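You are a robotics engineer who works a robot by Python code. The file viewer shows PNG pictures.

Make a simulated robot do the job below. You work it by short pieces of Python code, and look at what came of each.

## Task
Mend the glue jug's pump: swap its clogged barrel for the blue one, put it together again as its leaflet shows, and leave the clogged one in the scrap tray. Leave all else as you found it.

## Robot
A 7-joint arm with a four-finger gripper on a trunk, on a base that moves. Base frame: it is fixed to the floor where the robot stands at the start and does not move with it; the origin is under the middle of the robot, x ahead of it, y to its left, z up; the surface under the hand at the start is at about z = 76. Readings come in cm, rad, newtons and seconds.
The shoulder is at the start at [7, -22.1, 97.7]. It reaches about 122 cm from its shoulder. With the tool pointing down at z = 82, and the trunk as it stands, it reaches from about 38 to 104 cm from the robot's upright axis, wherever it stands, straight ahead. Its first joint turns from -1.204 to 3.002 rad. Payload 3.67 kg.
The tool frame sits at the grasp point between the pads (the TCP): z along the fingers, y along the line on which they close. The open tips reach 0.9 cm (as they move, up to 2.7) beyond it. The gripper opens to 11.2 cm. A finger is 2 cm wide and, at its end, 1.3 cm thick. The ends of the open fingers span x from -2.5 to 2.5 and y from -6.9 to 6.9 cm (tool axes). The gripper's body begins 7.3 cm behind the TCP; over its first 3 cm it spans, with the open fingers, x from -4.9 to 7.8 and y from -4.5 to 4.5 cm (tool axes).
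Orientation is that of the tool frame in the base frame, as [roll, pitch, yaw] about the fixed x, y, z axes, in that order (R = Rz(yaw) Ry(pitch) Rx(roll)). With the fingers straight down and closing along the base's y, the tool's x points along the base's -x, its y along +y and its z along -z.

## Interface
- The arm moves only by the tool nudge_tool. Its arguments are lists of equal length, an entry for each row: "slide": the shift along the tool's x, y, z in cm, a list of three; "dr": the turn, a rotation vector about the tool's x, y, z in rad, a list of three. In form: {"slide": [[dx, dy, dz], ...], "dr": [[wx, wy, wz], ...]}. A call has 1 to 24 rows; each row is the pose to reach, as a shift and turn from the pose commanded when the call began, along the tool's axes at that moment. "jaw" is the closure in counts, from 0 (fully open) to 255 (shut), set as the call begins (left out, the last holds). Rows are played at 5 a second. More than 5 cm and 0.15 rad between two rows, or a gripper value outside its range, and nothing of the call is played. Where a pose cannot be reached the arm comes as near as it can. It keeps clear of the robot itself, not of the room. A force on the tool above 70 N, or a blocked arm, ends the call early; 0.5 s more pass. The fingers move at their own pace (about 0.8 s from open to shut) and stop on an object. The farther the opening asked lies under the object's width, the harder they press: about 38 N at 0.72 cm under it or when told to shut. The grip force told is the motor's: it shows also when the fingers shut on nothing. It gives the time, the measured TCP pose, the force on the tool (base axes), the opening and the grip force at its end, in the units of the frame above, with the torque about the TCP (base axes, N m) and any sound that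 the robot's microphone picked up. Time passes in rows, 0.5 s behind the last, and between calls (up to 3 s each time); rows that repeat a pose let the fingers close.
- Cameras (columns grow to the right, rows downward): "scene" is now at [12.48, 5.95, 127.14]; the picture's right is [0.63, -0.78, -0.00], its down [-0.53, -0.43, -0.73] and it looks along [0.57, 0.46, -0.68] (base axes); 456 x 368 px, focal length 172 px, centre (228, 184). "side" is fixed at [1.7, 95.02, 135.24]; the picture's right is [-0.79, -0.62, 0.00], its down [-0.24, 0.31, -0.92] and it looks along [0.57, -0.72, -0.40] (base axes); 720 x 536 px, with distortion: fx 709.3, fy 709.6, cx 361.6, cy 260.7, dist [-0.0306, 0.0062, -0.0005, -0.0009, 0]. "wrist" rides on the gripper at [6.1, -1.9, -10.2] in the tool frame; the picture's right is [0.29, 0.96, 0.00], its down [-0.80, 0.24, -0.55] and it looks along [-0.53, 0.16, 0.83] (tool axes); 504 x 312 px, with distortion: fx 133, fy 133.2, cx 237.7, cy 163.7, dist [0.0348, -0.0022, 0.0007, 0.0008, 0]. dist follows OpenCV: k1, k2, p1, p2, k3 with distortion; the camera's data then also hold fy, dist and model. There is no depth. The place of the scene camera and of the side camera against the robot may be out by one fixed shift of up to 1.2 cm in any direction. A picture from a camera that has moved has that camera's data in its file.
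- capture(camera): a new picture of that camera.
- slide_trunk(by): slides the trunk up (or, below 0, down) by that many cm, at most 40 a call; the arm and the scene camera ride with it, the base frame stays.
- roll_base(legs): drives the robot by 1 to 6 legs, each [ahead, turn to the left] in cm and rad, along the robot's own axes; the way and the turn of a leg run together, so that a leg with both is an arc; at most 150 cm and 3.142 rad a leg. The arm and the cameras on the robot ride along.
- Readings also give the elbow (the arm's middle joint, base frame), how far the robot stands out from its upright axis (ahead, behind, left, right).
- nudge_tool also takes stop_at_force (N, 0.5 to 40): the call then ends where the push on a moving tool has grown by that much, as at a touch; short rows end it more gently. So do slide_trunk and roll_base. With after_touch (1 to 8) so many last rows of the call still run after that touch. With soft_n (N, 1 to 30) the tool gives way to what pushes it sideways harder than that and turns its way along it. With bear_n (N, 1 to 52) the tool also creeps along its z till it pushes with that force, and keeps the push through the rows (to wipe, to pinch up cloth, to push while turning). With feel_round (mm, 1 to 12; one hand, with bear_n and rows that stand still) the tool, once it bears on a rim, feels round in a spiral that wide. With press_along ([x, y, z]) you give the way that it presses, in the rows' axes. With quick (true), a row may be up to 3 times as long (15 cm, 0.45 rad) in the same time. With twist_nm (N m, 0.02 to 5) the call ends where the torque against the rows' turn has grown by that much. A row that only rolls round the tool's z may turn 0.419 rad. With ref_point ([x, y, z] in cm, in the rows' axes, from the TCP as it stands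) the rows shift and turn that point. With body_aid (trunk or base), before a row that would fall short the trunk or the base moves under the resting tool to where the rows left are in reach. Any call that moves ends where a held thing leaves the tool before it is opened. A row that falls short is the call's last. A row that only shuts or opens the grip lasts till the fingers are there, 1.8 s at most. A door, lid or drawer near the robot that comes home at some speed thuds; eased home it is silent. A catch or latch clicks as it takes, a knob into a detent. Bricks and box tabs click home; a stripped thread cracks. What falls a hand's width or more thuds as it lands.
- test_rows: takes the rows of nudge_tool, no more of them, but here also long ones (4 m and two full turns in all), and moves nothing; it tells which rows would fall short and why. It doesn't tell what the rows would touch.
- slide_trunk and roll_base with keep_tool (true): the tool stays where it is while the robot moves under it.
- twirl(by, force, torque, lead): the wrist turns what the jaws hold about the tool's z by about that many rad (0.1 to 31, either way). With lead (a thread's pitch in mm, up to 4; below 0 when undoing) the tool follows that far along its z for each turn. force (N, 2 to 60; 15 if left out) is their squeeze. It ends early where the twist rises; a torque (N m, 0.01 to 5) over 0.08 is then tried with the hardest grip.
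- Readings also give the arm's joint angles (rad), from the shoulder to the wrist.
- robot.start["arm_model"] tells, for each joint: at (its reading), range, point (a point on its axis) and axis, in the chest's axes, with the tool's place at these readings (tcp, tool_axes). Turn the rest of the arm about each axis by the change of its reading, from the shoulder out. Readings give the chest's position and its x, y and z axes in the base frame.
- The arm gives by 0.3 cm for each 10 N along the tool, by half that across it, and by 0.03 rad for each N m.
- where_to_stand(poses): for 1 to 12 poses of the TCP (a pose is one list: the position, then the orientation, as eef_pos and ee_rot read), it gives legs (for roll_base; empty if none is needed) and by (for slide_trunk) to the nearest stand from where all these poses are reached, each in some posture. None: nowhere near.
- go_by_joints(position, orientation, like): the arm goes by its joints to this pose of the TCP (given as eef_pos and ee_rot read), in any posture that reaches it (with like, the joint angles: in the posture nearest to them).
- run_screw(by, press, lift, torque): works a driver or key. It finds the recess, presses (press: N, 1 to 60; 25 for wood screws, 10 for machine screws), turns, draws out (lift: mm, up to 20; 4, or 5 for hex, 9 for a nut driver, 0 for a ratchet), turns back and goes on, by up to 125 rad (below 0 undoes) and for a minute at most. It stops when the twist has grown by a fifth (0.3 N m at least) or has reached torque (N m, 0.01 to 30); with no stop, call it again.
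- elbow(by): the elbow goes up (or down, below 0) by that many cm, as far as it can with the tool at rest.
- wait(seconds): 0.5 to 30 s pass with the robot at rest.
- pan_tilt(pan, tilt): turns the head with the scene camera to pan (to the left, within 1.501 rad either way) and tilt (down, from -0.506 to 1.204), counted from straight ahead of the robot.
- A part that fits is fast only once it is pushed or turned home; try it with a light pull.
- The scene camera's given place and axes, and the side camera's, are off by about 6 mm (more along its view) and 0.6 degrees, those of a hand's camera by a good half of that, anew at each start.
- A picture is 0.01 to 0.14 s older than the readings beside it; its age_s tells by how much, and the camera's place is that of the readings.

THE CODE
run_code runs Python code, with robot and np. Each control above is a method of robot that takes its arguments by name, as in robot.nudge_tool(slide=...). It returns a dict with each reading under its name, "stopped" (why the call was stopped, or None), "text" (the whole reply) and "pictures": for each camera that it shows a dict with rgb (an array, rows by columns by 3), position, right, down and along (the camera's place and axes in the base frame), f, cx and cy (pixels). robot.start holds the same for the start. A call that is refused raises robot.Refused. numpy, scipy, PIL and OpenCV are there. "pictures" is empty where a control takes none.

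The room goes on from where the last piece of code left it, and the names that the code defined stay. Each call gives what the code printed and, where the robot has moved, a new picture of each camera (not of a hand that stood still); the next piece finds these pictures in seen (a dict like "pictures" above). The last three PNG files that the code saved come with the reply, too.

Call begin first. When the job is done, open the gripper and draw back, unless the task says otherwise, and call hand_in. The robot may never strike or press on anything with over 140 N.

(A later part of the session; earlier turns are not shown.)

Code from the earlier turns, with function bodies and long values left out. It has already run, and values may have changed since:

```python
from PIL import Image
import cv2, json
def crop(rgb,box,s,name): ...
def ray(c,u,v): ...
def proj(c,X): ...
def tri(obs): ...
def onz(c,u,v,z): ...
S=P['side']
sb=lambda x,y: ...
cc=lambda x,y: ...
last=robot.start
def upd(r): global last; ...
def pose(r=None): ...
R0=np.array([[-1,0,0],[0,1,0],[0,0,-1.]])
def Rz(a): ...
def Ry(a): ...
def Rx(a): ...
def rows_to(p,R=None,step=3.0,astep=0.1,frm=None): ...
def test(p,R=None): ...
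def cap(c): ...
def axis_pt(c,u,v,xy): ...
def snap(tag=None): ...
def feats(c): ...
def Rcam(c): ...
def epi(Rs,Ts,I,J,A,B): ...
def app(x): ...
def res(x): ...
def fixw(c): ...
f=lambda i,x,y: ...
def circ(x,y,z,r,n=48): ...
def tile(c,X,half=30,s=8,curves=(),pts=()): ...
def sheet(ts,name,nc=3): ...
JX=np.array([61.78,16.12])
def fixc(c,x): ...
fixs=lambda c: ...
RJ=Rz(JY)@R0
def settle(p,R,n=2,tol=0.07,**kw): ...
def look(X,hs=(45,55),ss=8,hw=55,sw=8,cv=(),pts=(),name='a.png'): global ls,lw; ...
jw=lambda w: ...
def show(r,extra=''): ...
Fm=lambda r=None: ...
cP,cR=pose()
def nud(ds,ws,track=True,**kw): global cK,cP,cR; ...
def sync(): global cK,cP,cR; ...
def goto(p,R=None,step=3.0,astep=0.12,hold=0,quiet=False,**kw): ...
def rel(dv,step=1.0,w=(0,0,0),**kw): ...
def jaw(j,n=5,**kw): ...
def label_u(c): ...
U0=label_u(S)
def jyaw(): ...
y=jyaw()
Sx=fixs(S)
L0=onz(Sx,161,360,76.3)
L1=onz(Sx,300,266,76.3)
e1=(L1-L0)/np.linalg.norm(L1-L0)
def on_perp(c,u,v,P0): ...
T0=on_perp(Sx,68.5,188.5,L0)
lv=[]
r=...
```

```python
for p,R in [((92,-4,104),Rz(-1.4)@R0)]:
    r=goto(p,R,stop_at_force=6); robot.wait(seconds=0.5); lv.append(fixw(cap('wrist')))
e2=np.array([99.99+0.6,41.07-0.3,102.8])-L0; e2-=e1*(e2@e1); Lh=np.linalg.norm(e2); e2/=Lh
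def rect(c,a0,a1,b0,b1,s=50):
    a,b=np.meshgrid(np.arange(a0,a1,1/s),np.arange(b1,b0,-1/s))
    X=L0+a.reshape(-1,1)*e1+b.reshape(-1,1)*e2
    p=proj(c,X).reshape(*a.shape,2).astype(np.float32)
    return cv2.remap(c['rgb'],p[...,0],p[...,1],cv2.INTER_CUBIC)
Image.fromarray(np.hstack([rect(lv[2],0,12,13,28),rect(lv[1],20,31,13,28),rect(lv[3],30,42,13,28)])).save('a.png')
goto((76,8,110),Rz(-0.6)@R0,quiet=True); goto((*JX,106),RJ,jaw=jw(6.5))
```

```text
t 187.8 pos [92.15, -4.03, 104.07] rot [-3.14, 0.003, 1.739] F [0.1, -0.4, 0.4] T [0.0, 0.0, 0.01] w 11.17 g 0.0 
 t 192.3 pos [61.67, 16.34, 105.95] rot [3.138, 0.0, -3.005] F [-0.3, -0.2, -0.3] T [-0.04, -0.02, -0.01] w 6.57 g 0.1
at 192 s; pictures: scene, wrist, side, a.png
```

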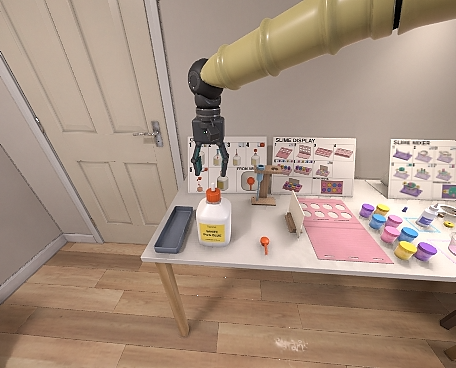

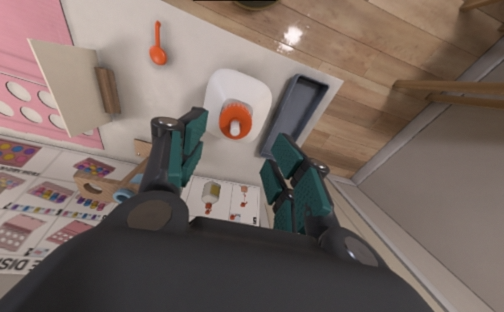

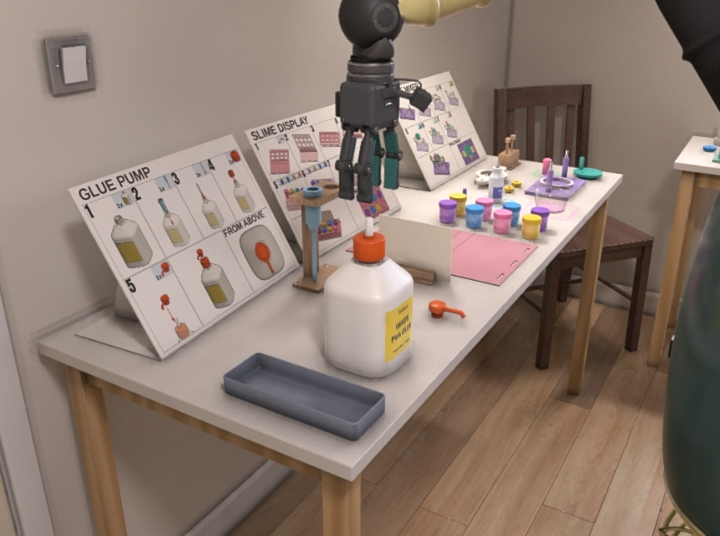

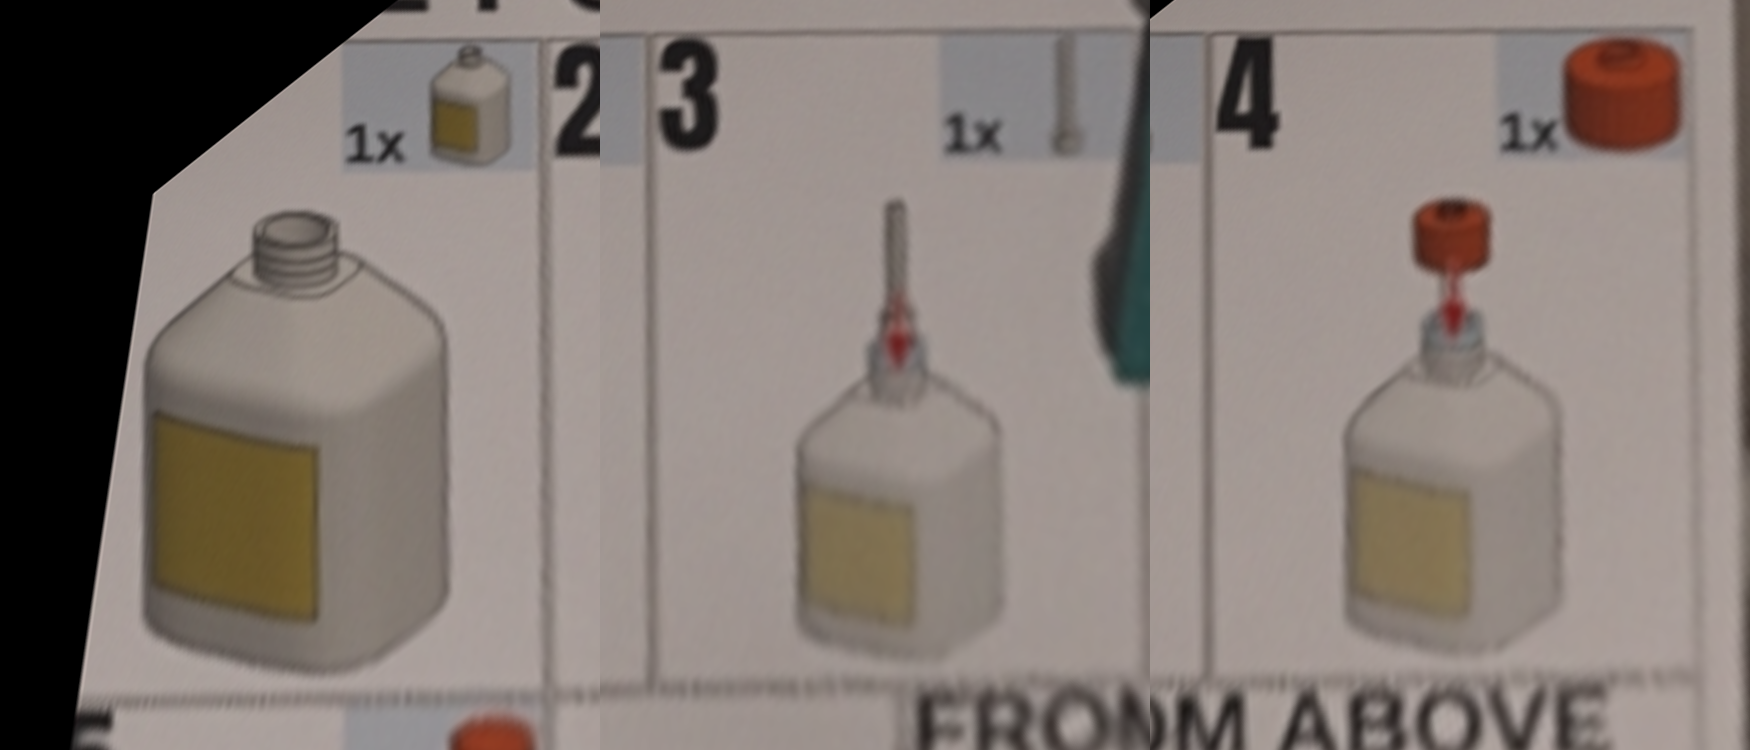

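```python
def cv_col(xy,z0=93.45,z1=96.6): return [circ(*xy,z1,2.39),circ(*xy,z0,2.39),circ(*xy,99.6,0.6)]
goto((*JX,101),RJ,hold=1)
bk=look((*JX,96),hs=(35,45),ss=10,hw=45,sw=10,cv=cv_col(JX),name='a.png')
goto((JX[0]+0.08,JX[1]-0.03,96.6),RJ,step=1.0,stop_at_force=5)
jaw(jw(4.9),3); jaw(255,5)
for i in range(10):
    r=rel((0,0,0.1),step=0.1,hold=3)
    if Fm()[2]<-25 or r['stopped'] or 'heard' in r['text'] or r['eef_pos'][2]>96.95: break
bk=look((*JX,86),hs=(55,90),ss=5,name='b.png')
```

```text
t 193.3 pos [61.63, 16.19, 100.85] rot [3.138, 0.0, -3.005] F [0.3, -0.3, 0.1] T [-0.03, -0.03, 0.0] w 6.57 g 0.0 
 t 195.5 pos [61.77, 16.16, 96.73] rot [3.138, -0.002, -3.005] F [0.1, 0.0, 0.9] T [0.01, -0.01, 0.01] w 6.57 g 0.1 
jaw t 196.5 pos [61.77, 16.19, 96.72] rot [-3.14, 0.001, -3.005] F [0.06, -0.49, 0.22] T [-0.03, -0.01, -0.01] w 4.9 g 0.3 
jaw t 197.9 pos [61.9, 16.02, 96.57] rot [-3.138, 0.001, -3.005] F [-0.1, -2.5, 0.14] T [0.02, -0.01, 0.0] w 4.59 g 38.1 
 t 198.8 pos [61.9, 16.02, 96.57] rot [-3.138, 0.001, -3.005] F [0.01, -2.84, -0.11] T [-0.03, 0.0, -0.02] w 4.59 g 36.9 
 t 199.7 pos [61.9, 16.02, 96.57] rot [-3.137, -0.001, -3.004] F [-0.13, -3.09, -2.45] T [0.02, -0.04, -0.04] w 4.59 g 37.5 
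 t 200.6 pos [61.9, 16.02, 96.57] rot [-3.137, -0.001, -3.004] F [-0.49, -2.7, -4.68] T [-0.06, -0.05, 0.0] w 4.59 g 37.5 
 t 201.5 pos [61.93, 16.04, 96.58] rot [-3.134, -0.001, -3.006] F [-2.78, -3.18, -6.4] T [-0.05, -0.02, -0.04] w 4.59 g 37.6 
 t 202.4 pos [61.93, 16.02, 96.58] rot [-3.134, -0.001, -3.006] F [-2.38, -0.58, -11.44] T [-0.08, 0.03, 0.02] w 4.59 g 37.9 
 t 203.3 pos [61.96, 16.11, 96.65] rot [-3.137, -0.002, -3.005] F [-1.37, 0.37, -14.5] T [-0.06, 0.02, 0.05] w 4.59 g 37.7 
 t 204.2 pos [61.96, 16.1, 96.65] rot [-3.137, -0.002, -3.005] F [-0.73, 0.06, -18.41] T [-0.08, -0.01, 0.01] w 4.59 g 37.5 
 t 205.1 pos [61.99, 16.1, 96.63] rot [-3.139, -0.002, -3.005] F [-0.17, 0.03, -20.26] T [0.03, -0.04, -0.01] w 4.59 g 37.6 
 t 206.0 pos [61.87, 16.06, 96.79] rot [-3.139, -0.002, -3.005] F [-0.08, -0.33, -21.63] T [0.04, -0.03, -0.01] w 4.59 g 37.5 
 t 206.9 pos [61.91, 16.22, 96.98] rot [-3.139, -0.002, -3.005] F [0.13, -0.46, -22.29] T [-0.03, -0.03, 0.02] w 4.59 g 37.8
at 207 s; pictures: scene, wrist, side, a.png, b.png
```

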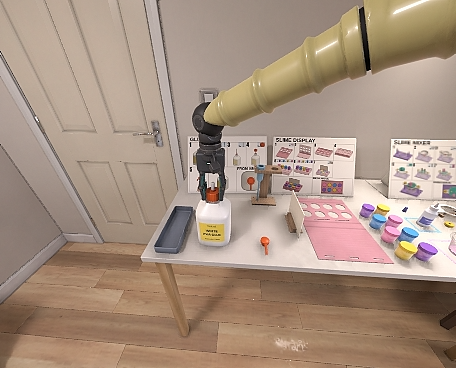

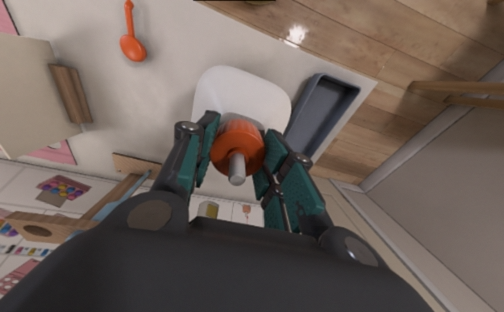

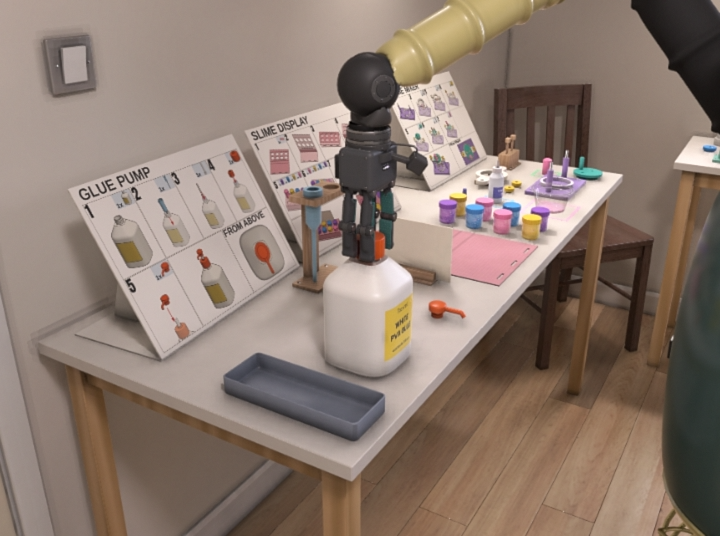

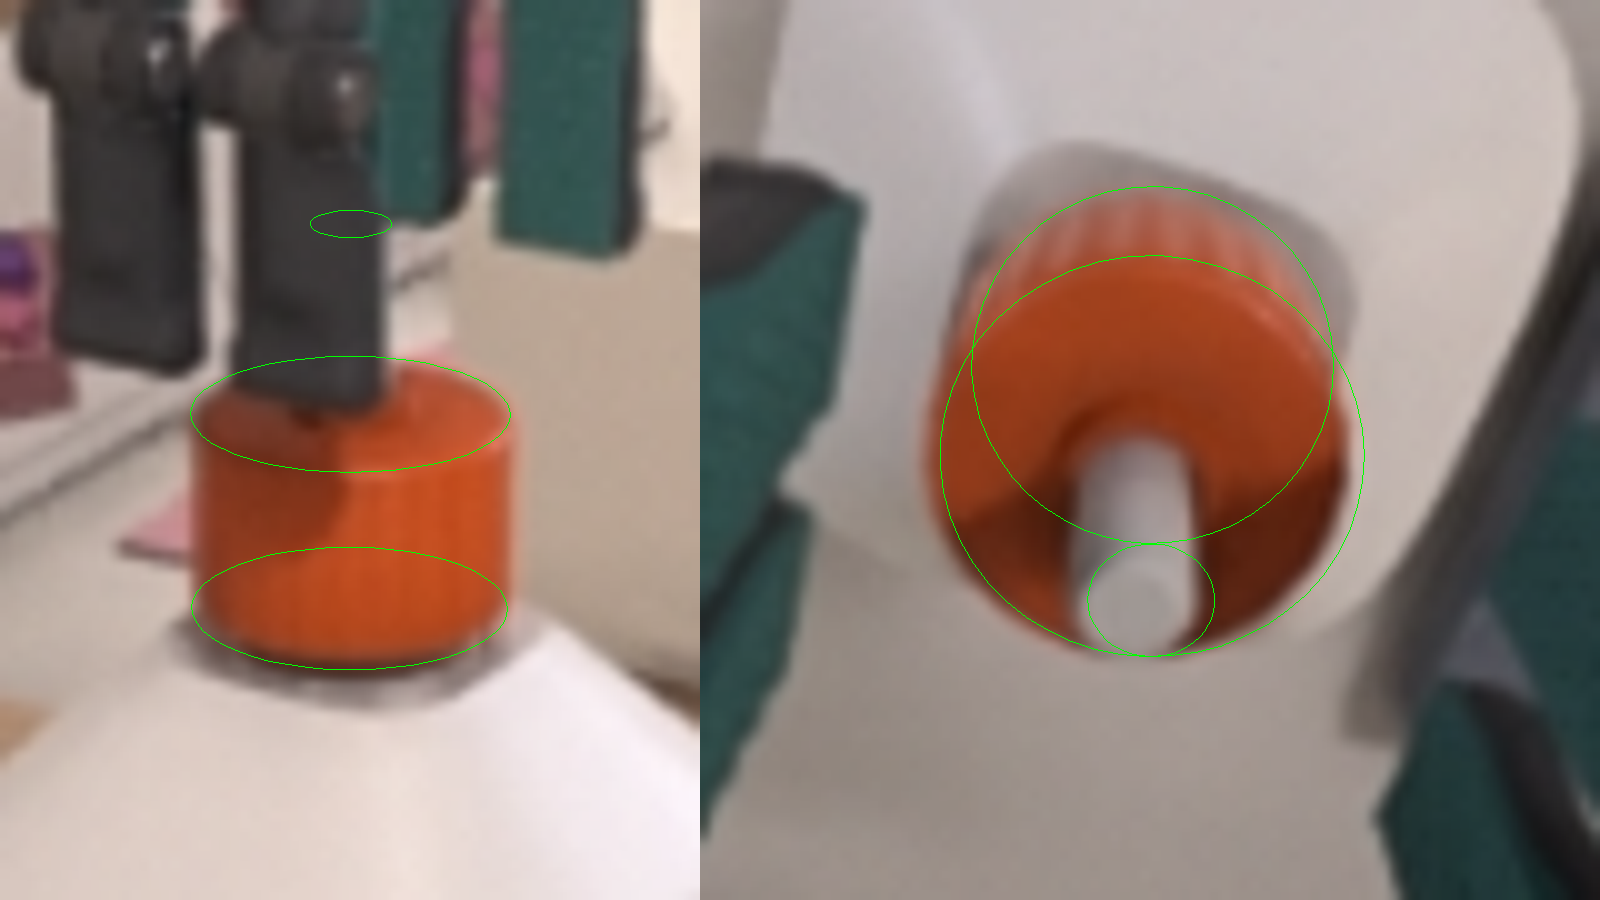

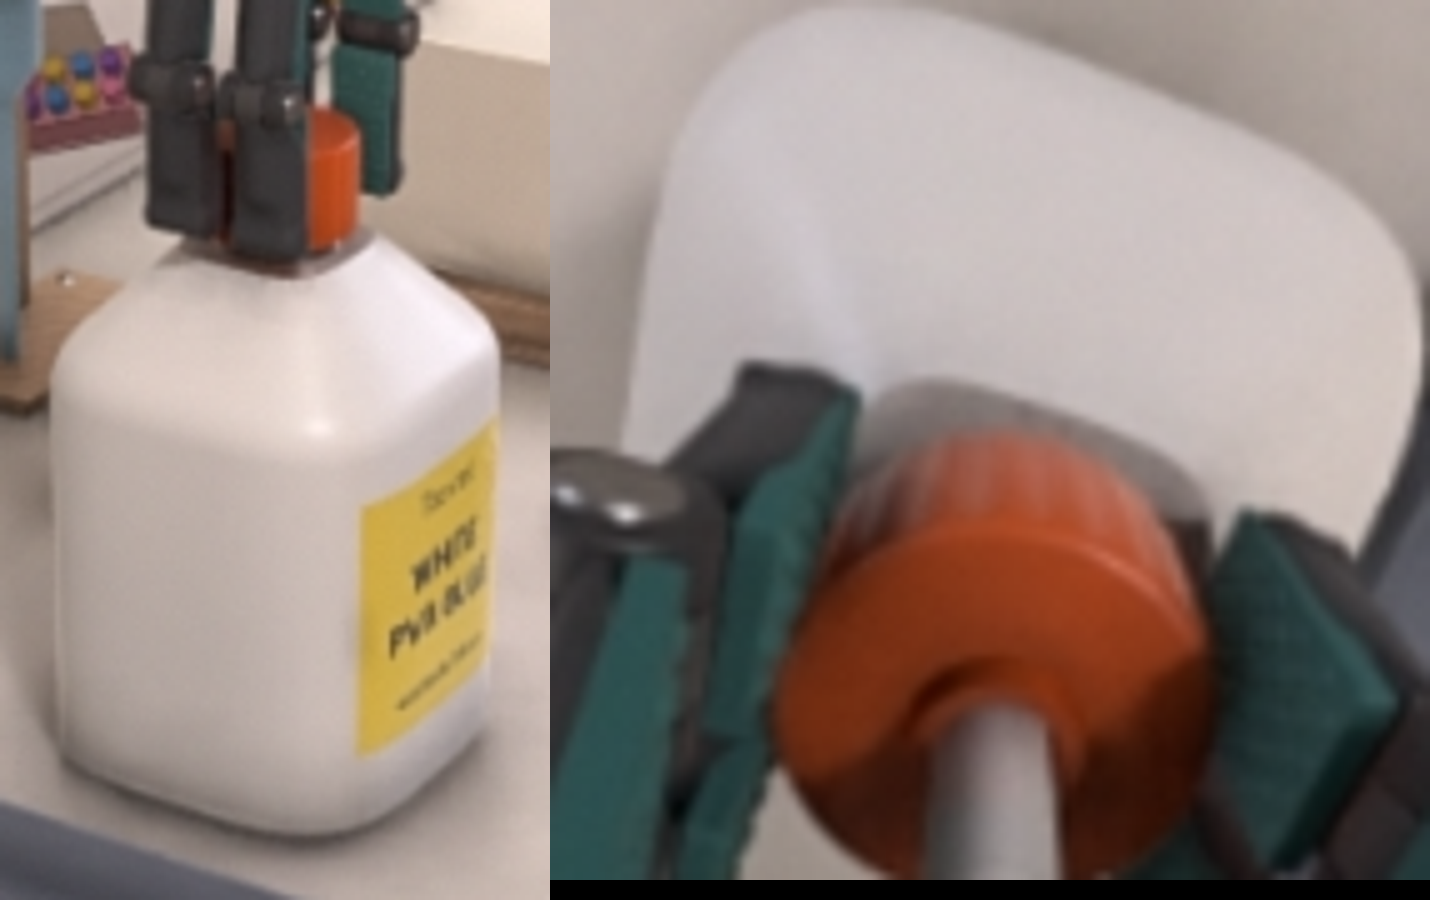

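```python
sync()
for i in range(10):
    r=rel((0,0,-0.15),step=0.15,hold=2,quiet=True)
    if Fm()[2]>-2: break
show(last); jaw(jw(5.4),4); sync()
JX=np.array([61.88,16.03])
goto((*JX,96.9),RJ,hold=1); jaw(255,6)
rel((0,0,0),w=(0,0,-0.2),astep=0.04,hold=2)
log=[]
def rec(tag=''):
    w=cap('wrist'); s=cap('side'); log.append((w,s,dict(last))); print('   jug',round((label_u(s)-U0)/38,3),'hand',round(last['ee_rot'][2]+3.007,3) if last['ee_rot'][2]<0 else round(last['ee_rot'][2]+3.007-2*np.pi,3))
r=nud([[0,0,0]]*12,[[0,0,0]]*12,bear_n=26); show(r,'bear'); rec()
for i in range(5):
    r=nud([[0,0,0]]*4,[[0,0,-0.05],[0,0,-0.1],[0,0,-0.1],[0,0,-0.1]],bear_n=26); show(r,'turn'); rec()
    if r['stopped'] or r['eef_pos'][2]<96.0: break
ims=[np.array(Image.fromarray(l[0]['rgb']).crop((185,58,297,170)).resize((560,560),Image.BICUBIC)) for l in log]
sheet([(i,None) for i in ims],'a.png')
```

```text
t 213.2 pos [61.94, 16.13, 96.76] rot [-3.135, 0.002, -3.005] F [2.79, 1.2, -0.91] T [-0.12, -0.06, -0.03] w 4.59 g 37.9 
jaw t 214.4 pos [61.79, 16.05, 96.62] rot [-3.135, 0.002, -3.005] F [0.69, 0.36, -0.16] T [-0.01, -0.01, -0.02] w 5.39 g 0.1 
 t 214.9 pos [61.89, 15.92, 96.95] rot [3.137, 0.002, -3.005] F [-0.9, 0.0, 0.1] T [0.04, -0.02, 0.0] w 5.39 g 0.1 
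jaw t 217.3 pos [61.88, 16.04, 96.91] rot [3.135, 0.0, -3.007] F [-0.56, 0.12, 0.17] T [0.03, 0.01, -0.02] w 4.6 g 37.8 
 t 218.8 pos [61.96, 16.12, 96.97] rot [3.137, 0.0, 3.082] F [0.29, -0.03, 0.08] T [-0.02, 0.03, 0.11] w 4.6 g 37.5 
bear t 221.4 pos [61.95, 16.11, 96.96] rot [3.135, 0.001, 3.081] F [0.11, -0.6, 22.9] T [-0.07, 0.06, 0.13] w 4.6 g 37.7 
   jug -0.234 hand -0.195
turn t 222.4 pos [61.95, 16.12, 96.94] rot [3.134, 0.003, -3.125] F [-0.28, -0.55, 26.08] T [-0.06, 0.11, -0.36] w 4.6 g 37.7 
   jug -0.212 hand -0.118
turn t 223.4 pos [61.95, 16.12, 96.93] rot [3.134, 0.006, -3.024] F [-0.04, 0.1, 24.98] T [-0.16, 0.12, -0.46] w 4.6 g 38.1 
   jug -0.197 hand -0.017
turn t 224.5 pos [61.95, 16.12, 96.93] rot [3.133, 0.003, -2.919] F [-0.53, 0.33, 26.76] T [-0.09, -0.1, -0.27] w 4.6 g 37.7 
   jug -0.197 hand 0.088
turn t 225.5 pos [61.95, 16.12, 96.93] rot [3.134, 0.005, -2.815] F [-0.17, -1.29, 25.64] T [-0.09, -0.11, -0.17] w 4.6 g 38.1 
   jug -0.197 hand 0.192
turn t 226.5 pos [61.95, 16.12, 96.93] rot [3.135, 0.006, -2.716] F [-0.55, -0.03, 25.99] T [-0.12, -0.11, -0.08] w 4.6 g 37.8 
   jug -0.197 hand 0.291
at 227 s; pictures: scene, wrist, side, a.png
```

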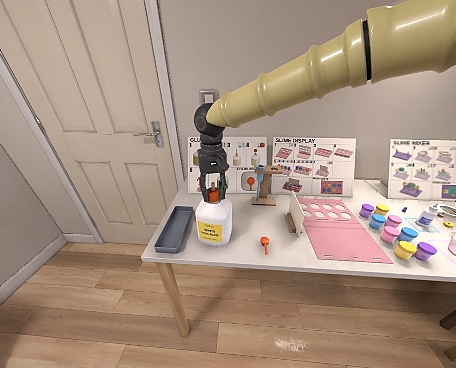

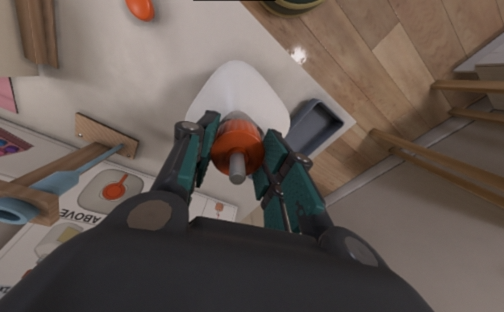

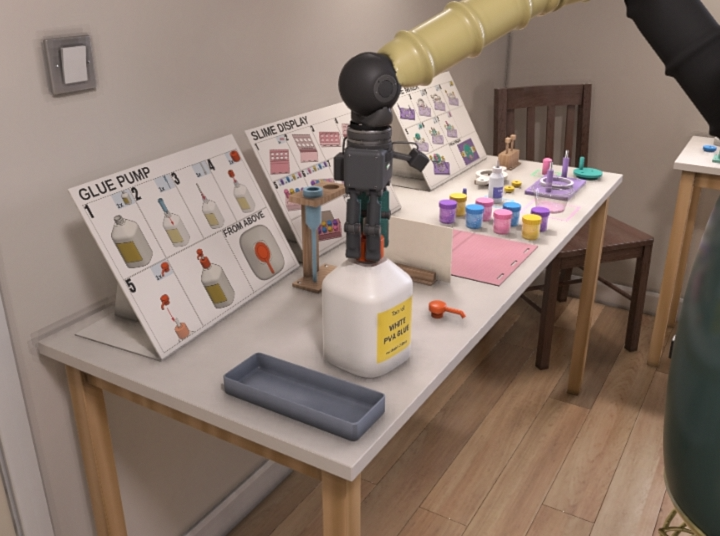

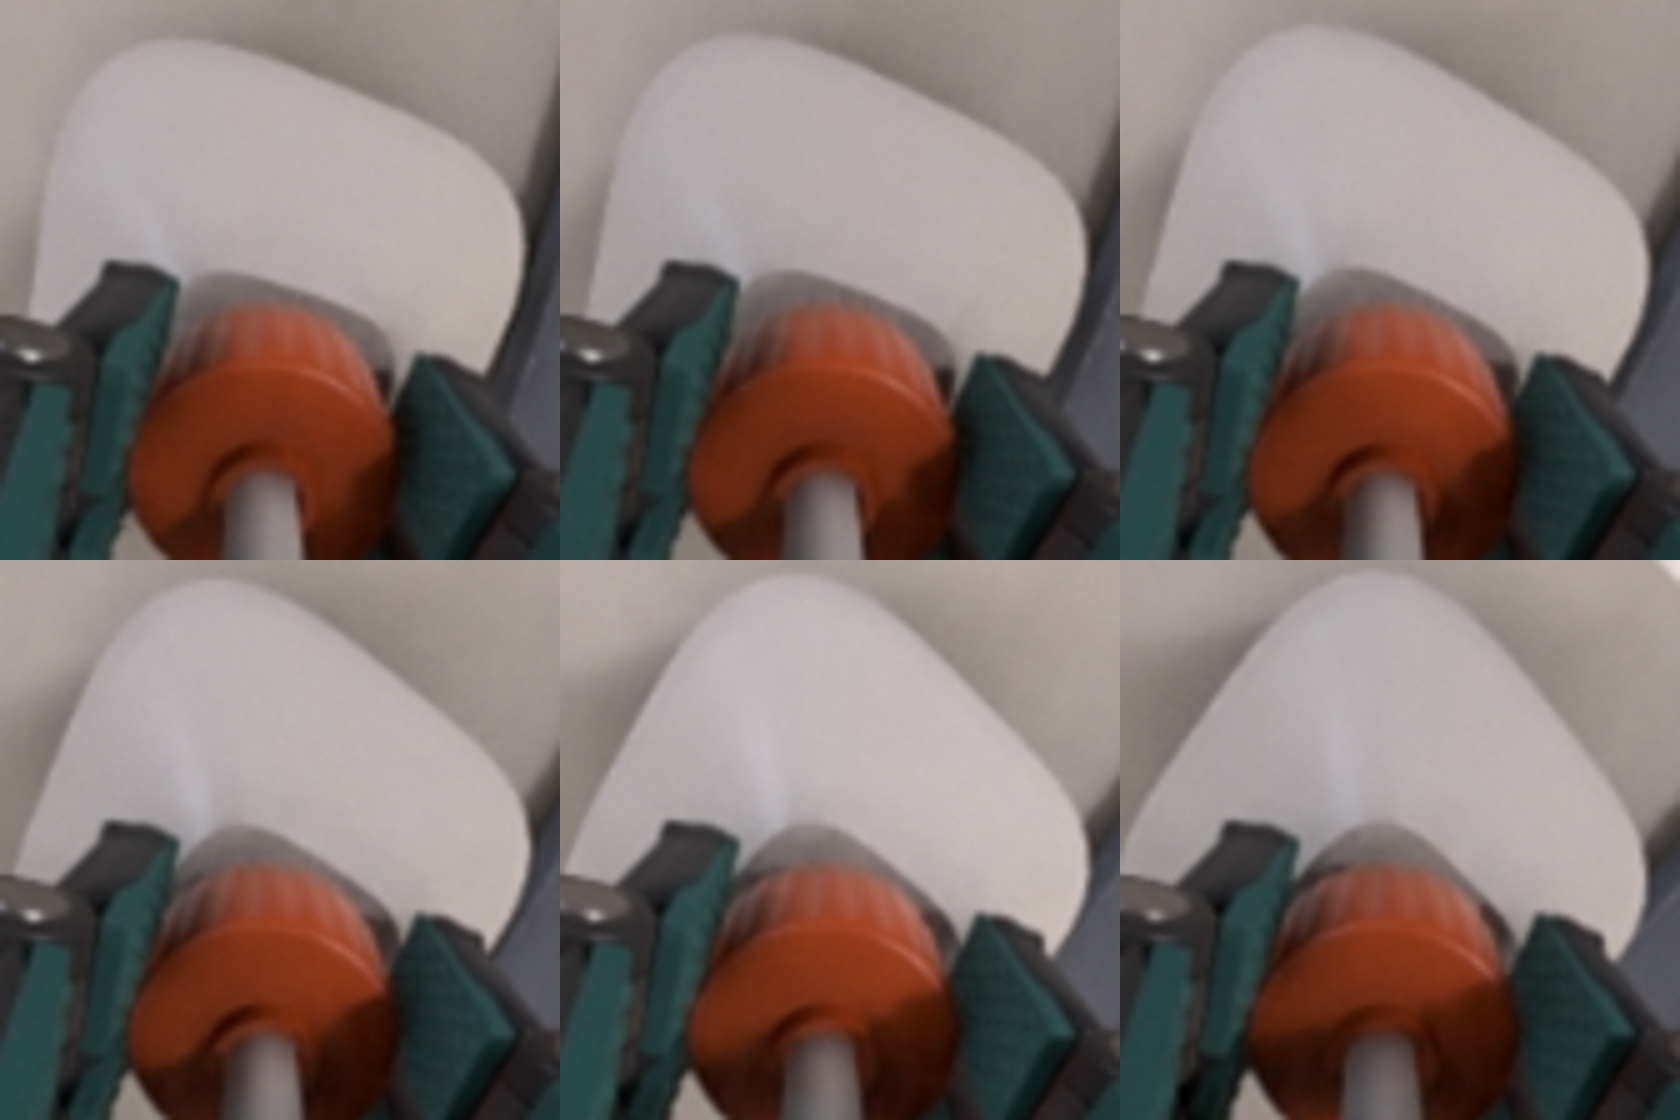

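```python
TOT=0.5
r=nud([[0,0,0]]*10,[[0,0,0]]*10,bear_n=4); show(r,'bear')
def turn(a,step=0.15,bear=4,**kw):
    n=int(np.ceil(abs(a)/step)); ws=[[0,0,-a*(i+1)/n] for i in range(n)]+[[0,0,-a]]*2
    r=nud([[0,0,0]]*len(ws),ws,bear_n=bear,**kw); show(r,'turn'); return r
def jrange(): return last["joints allow a turn about the tool's z of"]
print(jrange())
for i in range(4):
    r=turn(0.9); TOT+=0.9; print('  tot',TOT,'jug',round(jyaw(),3),jrange())
    if r['stopped']: break
bk=look((*JX,96),hs=(35,45),ss=10,hw=45,sw=10,name='a.png')
```

```text
bear t 228.7 pos [61.96, 16.12, 96.94] rot [3.136, 0.002, -2.715] F [-1.39, 0.48, 6.27] T [0.01, -0.14, -0.09] w 4.6 g 37.5 
[2.443, -4.014]
turn t 230.5 pos [61.96, 16.13, 96.98] rot [3.135, 0.004, -1.815] F [-0.27, 0.15, 4.7] T [-0.01, 0.03, -0.06] w 4.6 g 37.6 
  tot 1.4 jug -0.197 [3.142, -3.142]
turn t 232.5 pos [61.98, 16.13, 97.06] rot [3.137, 0.004, -0.912] F [-0.45, 1.13, 4.03] T [-0.09, 0.26, -0.03] w 4.6 g 37.8 
  tot 2.3 jug -0.197 [4.014, -2.269]
turn t 234.3 pos [61.97, 16.12, 97.1] rot [3.137, 0.005, -0.01] F [0.22, 1.27, 3.65] T [-0.33, 0.21, -0.02] w 4.6 g 38.0 
  tot 3.1999999999999997 jug -0.197 [4.712, -1.396]
turn t 236.1 pos [62.0, 16.02, 97.08] rot [3.139, 0.001, 0.889] F [-0.28, 1.65, 3.92] T [-0.29, -0.1, -0.07] w 4.6 g 37.7 
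  tot 4.1 jug -0.197 [5.236, -0.524]
at 236 s; pictures: scene, wrist, side, a.png
```

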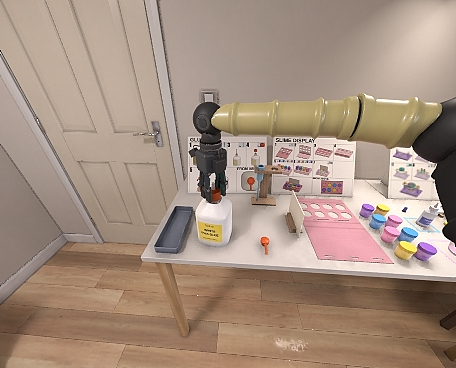

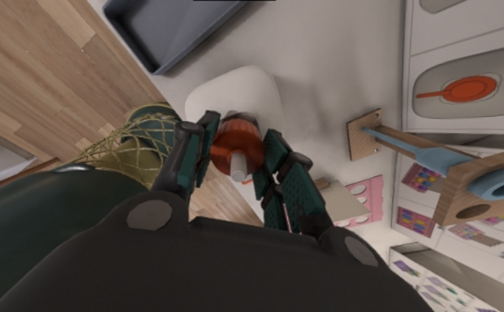

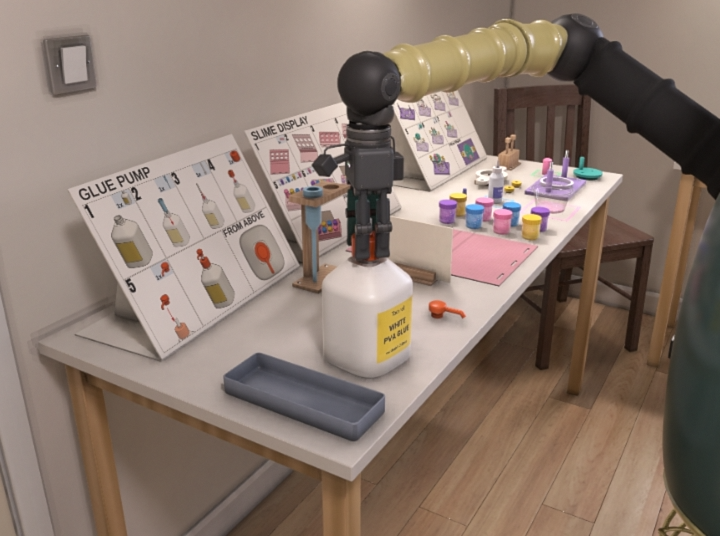

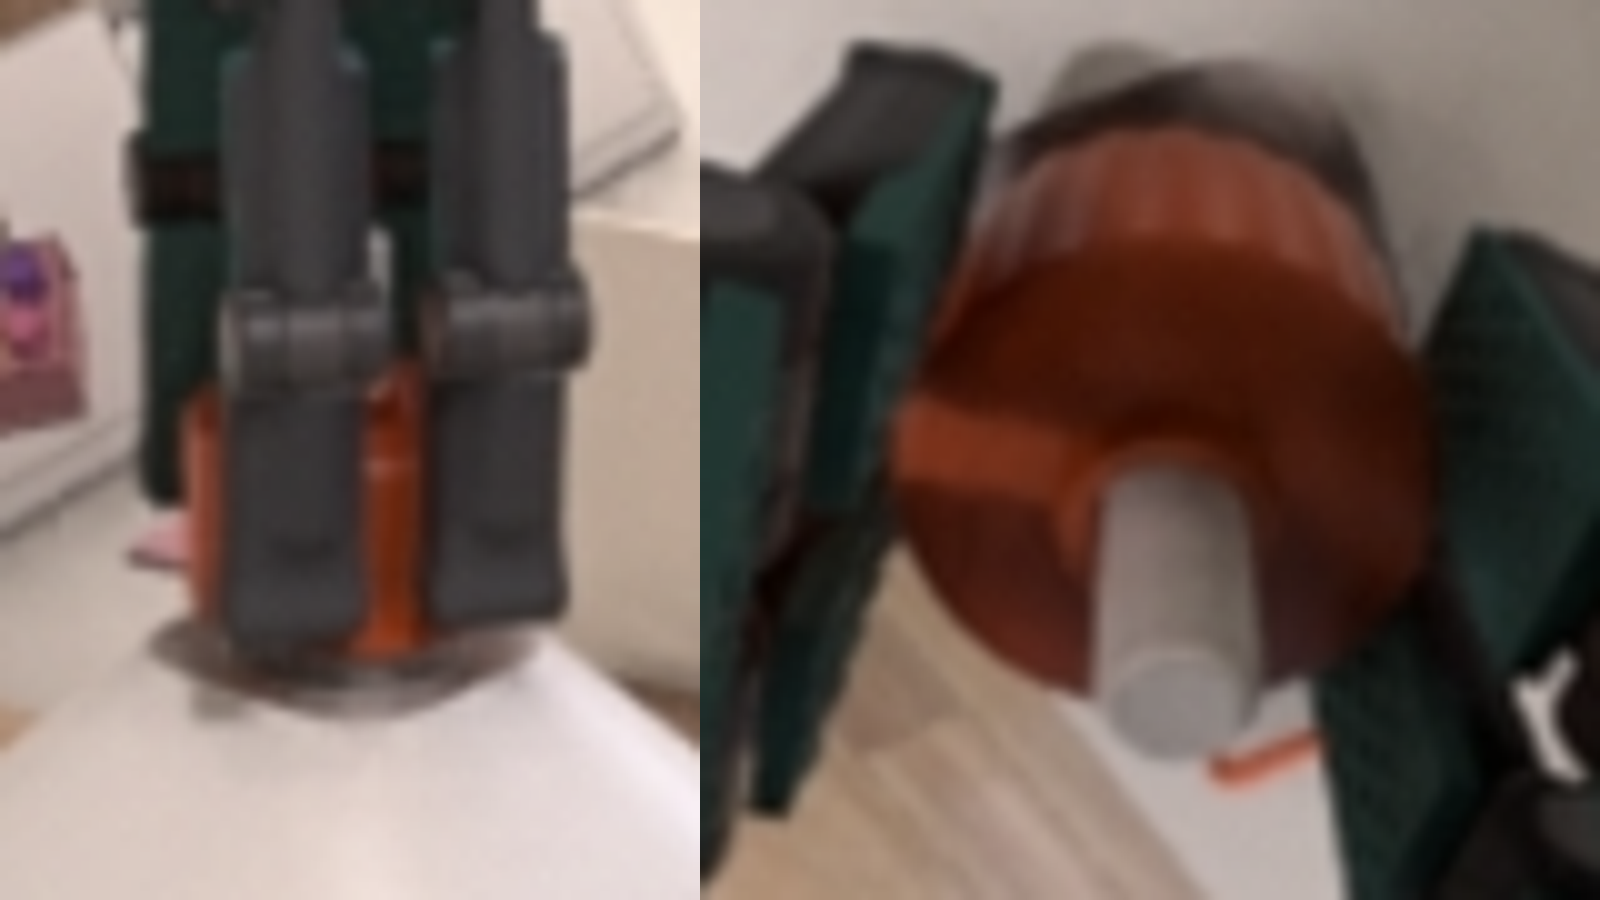

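```python
sync()
for i in range(5):
    r=rel((0,0,0.15),step=0.15,hold=2)
    if Fm()[2]<-4 or r['stopped']: break
print(last['joint angles'],last['elbow'])
```

```text
t 237.0 pos [62.0, 16.02, 97.08] rot [3.139, 0.001, 0.889] F [-0.91, 1.36, 0.95] T [-0.22, -0.12, -0.04] w 4.6 g 37.9 
 t 237.9 pos [62.0, 16.01, 97.08] rot [3.139, -0.001, 0.889] F [-1.64, 0.97, -4.16] T [-0.29, -0.16, -0.01] w 4.6 g 37.9 
[2.046, 0.244, 1.457, 1.735, -1.121, -1.506, -2.58] [52.85, -31.58, 120.62]
at 238 s; pictures: scene, wrist, side
```

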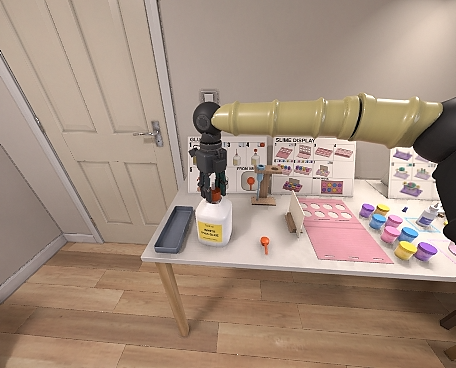

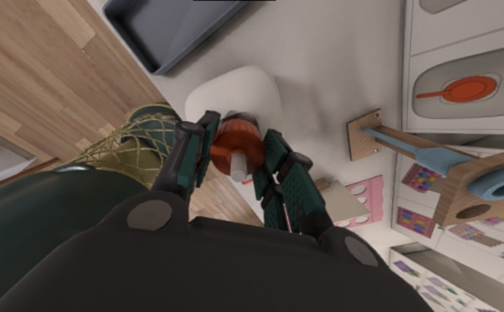

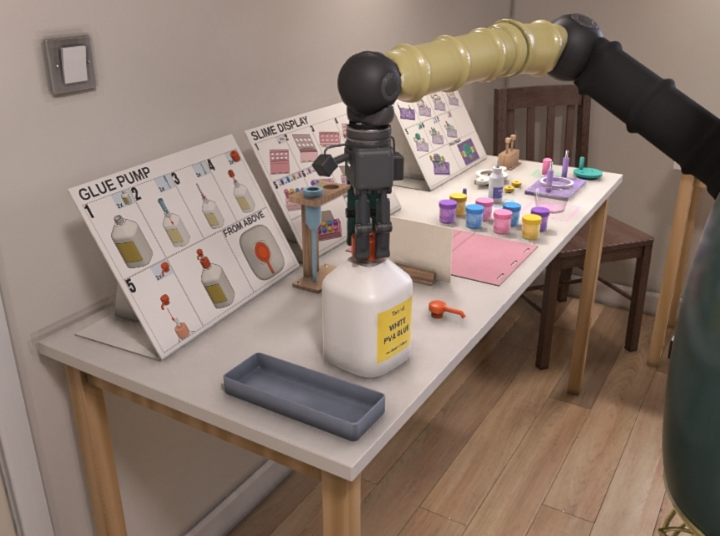

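```python
def spin(a,step=0.3,**kw):
    # turn about the vertical (positive: counter-clockwise from above), free air
    k=int(np.ceil(abs(a)/2.6))
    for _ in range(k):
        b=a/k; n=int(np.ceil(abs(b)/step))
        r=nud([[0,0,0]]*n,[[0,0,-b*(i+1)/n] for i in range(n)],**kw)
        if r['stopped']: show(r); break
    return r
def yawnow(R=None):
    R=cR if R is None else R; M=R@R0.T; return np.arctan2(M[1,0],M[0,0])
def upright(): return Rz(yawnow())@R0
rel((0,0,-0.15),hold=1,quiet=True); jaw(jw(6.0),4); sync()
JX=np.array([61.97,16.10])
goto((*JX,97.0),upright(),quiet=True)
spin(-4.9); goto((*JX,96.9),upright(),hold=1); print(yawnow(),last['joint angles'],last['elbow'])
jaw(jw(4.9),3); jaw(jw(4.0),4)
def pulltest():
    sync(); z0=pose()[0][2]
    for i in range(4):
        r=rel((0,0,0.15),step=0.15,hold=2,quiet=True)
        if Fm()[2]<-3.5 or r['stopped']: show(r,'pull: holds'); return False
    show(r,'pull: free'); return True
free=False
for i in range(3):
    r=turn(1.2,bear=2); TOT+=1.2; print('  tot',TOT,'jug',round(jyaw(),3),jrange())
    free=pulltest()
    if free or r['stopped']: break
```

```text
jaw t 240.0 pos [62.02, 15.98, 97.06] rot [-3.138, -0.007, 0.889] F [-0.33, 0.22, -0.02] T [0.01, 0.03, 0.0] w 5.96 g 0.1 
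 t 245.5 pos [61.94, 16.16, 96.84] rot [3.14, 0.001, 2.275] F [0.4, -0.7, 0.4] T [-0.02, -0.03, 0.0] w 5.96 g 0.0 
-0.8682874973510073 [2.721, -0.168, 0.641, 1.738, -0.152, -0.972, 1.602] [30.59, -11.37, 143.02]
jaw t 246.4 pos [61.95, 16.15, 96.83] rot [3.14, 0.001, 2.275] F [-0.22, 0.13, 0.12] T [0.01, 0.03, -0.01] w 4.92 g 0.1 
jaw t 247.6 pos [61.98, 16.16, 96.85] rot [3.141, -0.001, 2.278] F [-0.05, 0.4, 0.1] T [-0.06, 0.03, -0.01] w 4.68 g 29.4 
turn t 249.8 pos [61.87, 15.94, 96.89] rot [-3.141, 0.002, -2.811] F [-0.13, -3.49, 3.51] T [0.0, 0.01, -0.04] w 4.68 g 29.9 
  tot 5.3 jug -0.197 [1.571, -4.189]
pull: holds t 251.6 pos [61.87, 15.95, 96.89] rot [-3.14, 0.003, -2.809] F [-0.15, -2.43, -6.26] T [0.02, 0.03, 0.0] w 4.68 g 29.4 
turn t 253.8 pos [61.92, 15.97, 96.96] rot [-3.14, -0.003, -1.612] F [1.01, -3.87, 1.35] T [-0.1, -0.02, -0.04] w 4.68 g 29.5 
  tot 6.5 jug -0.197 [2.618, -2.967]
pull: holds t 256.5 pos [61.91, 16.0, 96.97] rot [-3.14, -0.005, -1.612] F [2.68, -3.86, -6.77] T [-0.06, -0.06, -0.05] w 4.68 g 29.3 
turn t 258.7 pos [62.01, 16.16, 97.03] rot [-3.139, -0.005, -0.406] F [4.96, 2.75, 1.19] T [0.07, -0.14, -0.01] w 4.68 g 29.4 
  tot 7.7 jug -0.192 [3.665, -1.745]
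pull: holds t 260.5 pos [62.01, 16.16, 97.03] rot [-3.141, -0.008, -0.406] F [4.01, 2.09, -4.75] T [0.06, -0.16, -0.03] w 4.68 g 29.5
at 261 s; pictures: scene, wrist, side
```

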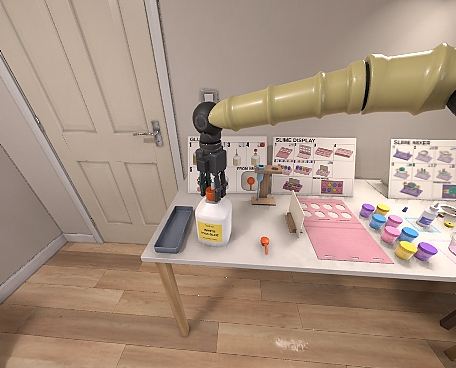

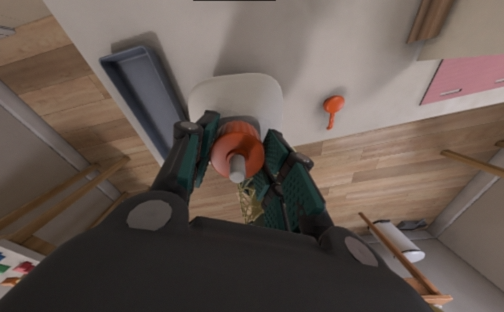

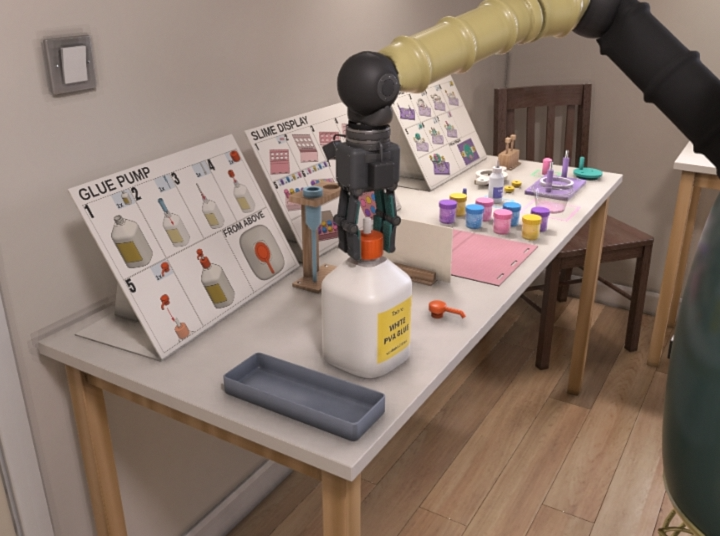

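```python
JX=np.array([61.97,16.06])
def stroke_back(z,a=-3.6):
    rel((0,0,-0.15),hold=1,quiet=True); jaw(jw(6.0),4); sync()
    goto((*JX,z),upright(),quiet=True)
    spin(a); goto((*JX,z),upright(),hold=1)
    jaw(jw(4.9),3); jaw(jw(4.0),4)
stroke_back(97.1)
for i in range(4):
    r=turn(0.9,bear=2); TOT+=0.9; print('  tot',TOT,'jug',round(jyaw(),3),jrange())
    free=pulltest()
    if free or r['stopped']: break
```

```text
jaw t 263.1 pos [62.03, 16.14, 97.01] rot [-3.141, -0.008, -0.406] F [-0.01, 0.06, -0.03] T [0.01, -0.04, -0.01] w 6.08 g 0.0 
 t 267.5 pos [62.0, 16.15, 97.1] rot [-3.139, -0.003, 2.274] F [0.1, -0.3, 0.0] T [-0.02, 0.01, -0.01] w 6.08 g 0.0 
jaw t 268.5 pos [62.04, 16.14, 97.09] rot [-3.141, -0.003, 2.274] F [0.3, 0.81, 0.8] T [0.02, 0.0, -0.01] w 4.87 g 0.7 
jaw t 269.7 pos [62.02, 16.21, 97.09] rot [3.139, 0.001, 2.272] F [2.75, 2.88, 0.87] T [0.21, 0.03, 0.0] w 4.7 g 29.7 
turn t 271.5 pos [62.04, 16.25, 97.14] rot [3.139, 0.002, -3.113] F [2.54, 4.48, 1.75] T [-0.02, 0.05, -0.04] w 4.7 g 29.5 
  tot 8.6 jug -0.183 [1.396, -4.538]
pull: holds t 274.2 pos [61.98, 16.12, 97.14] rot [3.137, 0.002, -3.113] F [2.1, 3.92, -7.46] T [0.07, -0.1, -0.01] w 4.7 g 29.8 
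turn t 276.0 pos [61.92, 16.16, 97.18] rot [3.138, 0.005, -2.211] F [2.47, 4.45, 2.43] T [0.0, -0.01, -0.06] w 4.7 g 29.8 
  tot 9.5 jug -0.171 [2.094, -3.491]
pull: holds t 277.8 pos [61.92, 16.14, 97.21] rot [3.136, 0.005, -2.211] F [2.27, 4.35, -5.25] T [0.09, -0.06, -0.04] w 4.7 g 29.9 
turn t 279.6 pos [61.9, 16.15, 97.25] rot [3.138, 0.004, -1.311] F [-1.14, 4.4, 1.83] T [0.03, 0.03, -0.03] w 4.64 g 29.4 
  tot 10.4 jug -0.17 [2.967, -2.618]
pull: holds t 282.3 pos [61.93, 16.12, 97.2] rot [3.14, 0.009, -1.311] F [1.5, 4.06, -7.26] T [0.17, -0.01, -0.03] w 4.64 g 29.3 
turn t 284.1 pos [61.73, 16.15, 97.27] rot [3.138, 0.001, -0.413] F [-0.52, 1.04, 2.15] T [-0.02, -0.03, -0.01] w 4.64 g 29.7 
  tot 11.3 jug -0.154 [3.665, -1.745]
pull: holds t 285.9 pos [61.74, 16.15, 97.28] rot [3.136, 0.001, -0.413] F [-1.46, 0.38, -7.24] T [-0.01, -0.01, 0.06] w 4.64 g 29.7
at 286 s; pictures: scene, wrist, side
```

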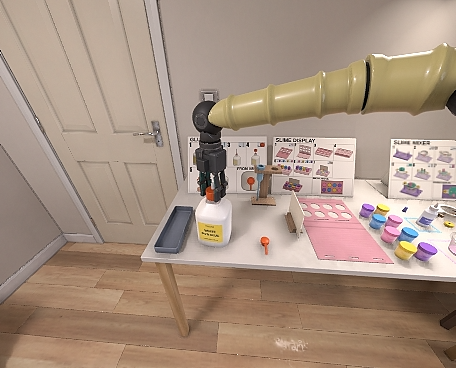

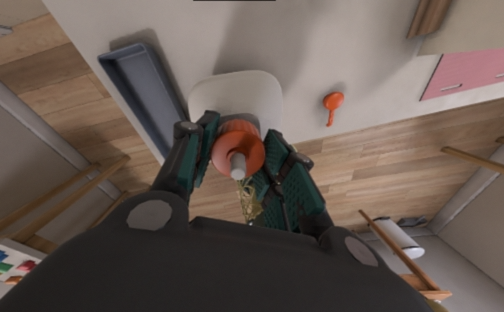

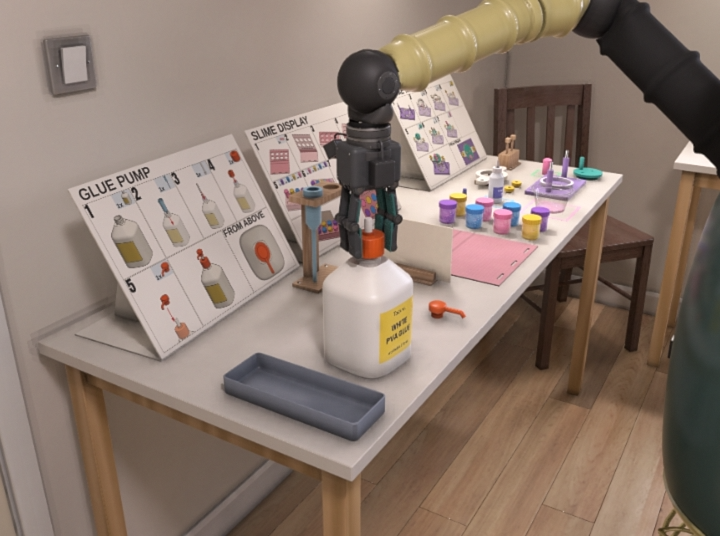

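```python
JX=np.array([61.76,16.15])
stroke_back(97.3)
for i in range(4):
    r=turn(0.9,bear=2); TOT+=0.9; print('  tot',TOT,'jug',round(jyaw(),3),jrange())
    free=pulltest()
    if free or r['stopped']: break
```

```text
jaw t 288.0 pos [61.76, 16.13, 97.25] rot [3.138, -0.001, -0.415] F [-0.53, 0.32, 0.05] T [0.02, -0.01, -0.01] w 6.08 g 0.0 
 t 292.4 pos [61.92, 16.08, 97.3] rot [-3.137, 0.0, 2.274] F [-0.3, 0.1, -0.5] T [-0.02, 0.01, 0.02] w 6.08 g 0.1 
jaw t 293.3 pos [61.92, 16.08, 97.29] rot [-3.137, 0.0, 2.274] F [-0.03, -0.14, -0.24] T [-0.03, -0.02, 0.03] w 4.88 g 0.0 
jaw t 294.5 pos [61.91, 16.22, 97.33] rot [-3.137, 0.0, 2.273] F [1.16, 0.59, 0.13] T [-0.02, -0.01, -0.02] w 4.6 g 22.6 
turn t 296.3 pos [61.89, 16.21, 97.37] rot [-3.14, 0.005, -3.111] F [1.23, 1.21, 2.14] T [0.06, -0.04, -0.04] w 4.6 g 21.8 
  tot 12.200000000000001 jug -0.153 [1.222, -4.538]
pull: holds t 298.1 pos [61.9, 16.22, 97.38] rot [-3.138, 0.003, -3.109] F [-1.51, 0.71, -7.93] T [-0.04, -0.02, -0.02] w 4.6 g 22.3 
turn t 299.9 pos [61.87, 16.19, 97.42] rot [-3.137, 0.001, -2.208] F [-2.38, 0.13, 2.08] T [0.01, 0.02, -0.06] w 4.6 g 21.8 
  tot 13.100000000000001 jug -0.153 [2.094, -3.491]
pull: holds t 302.6 pos [61.87, 16.19, 97.42] rot [-3.135, 0.001, -2.208] F [-1.58, 0.45, -7.61] T [0.01, -0.03, 0.01] w 4.6 g 23.1 
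turn t 304.4 pos [61.88, 16.18, 97.46] rot [-3.138, -0.002, -1.31] F [-0.93, 0.92, 2.14] T [0.01, -0.07, -0.01] w 4.6 g 22.1 
  tot 14.000000000000002 jug -0.153 [2.793, -2.618]
pull: holds t 307.1 pos [61.87, 16.18, 97.46] rot [-3.136, -0.002, -1.311] F [2.4, 1.8, -4.41] T [0.04, -0.08, -0.05] w 4.6 g 22.4 
turn t 308.9 pos [62.0, 16.09, 97.54] rot [-3.137, -0.002, -0.414] F [2.95, 0.61, 2.4] T [0.28, -0.16, -0.04] w 4.6 g 22.6 
  tot 14.900000000000002 jug -0.153 [3.665, -1.745]
pull: holds t 310.7 pos [62.0, 16.1, 97.55] rot [-3.14, -0.003, -0.406] F [2.63, -0.97, -5.27] T [0.02, -0.07, -0.03] w 4.6 g 22.2
at 311 s; pictures: scene, wrist, side
```

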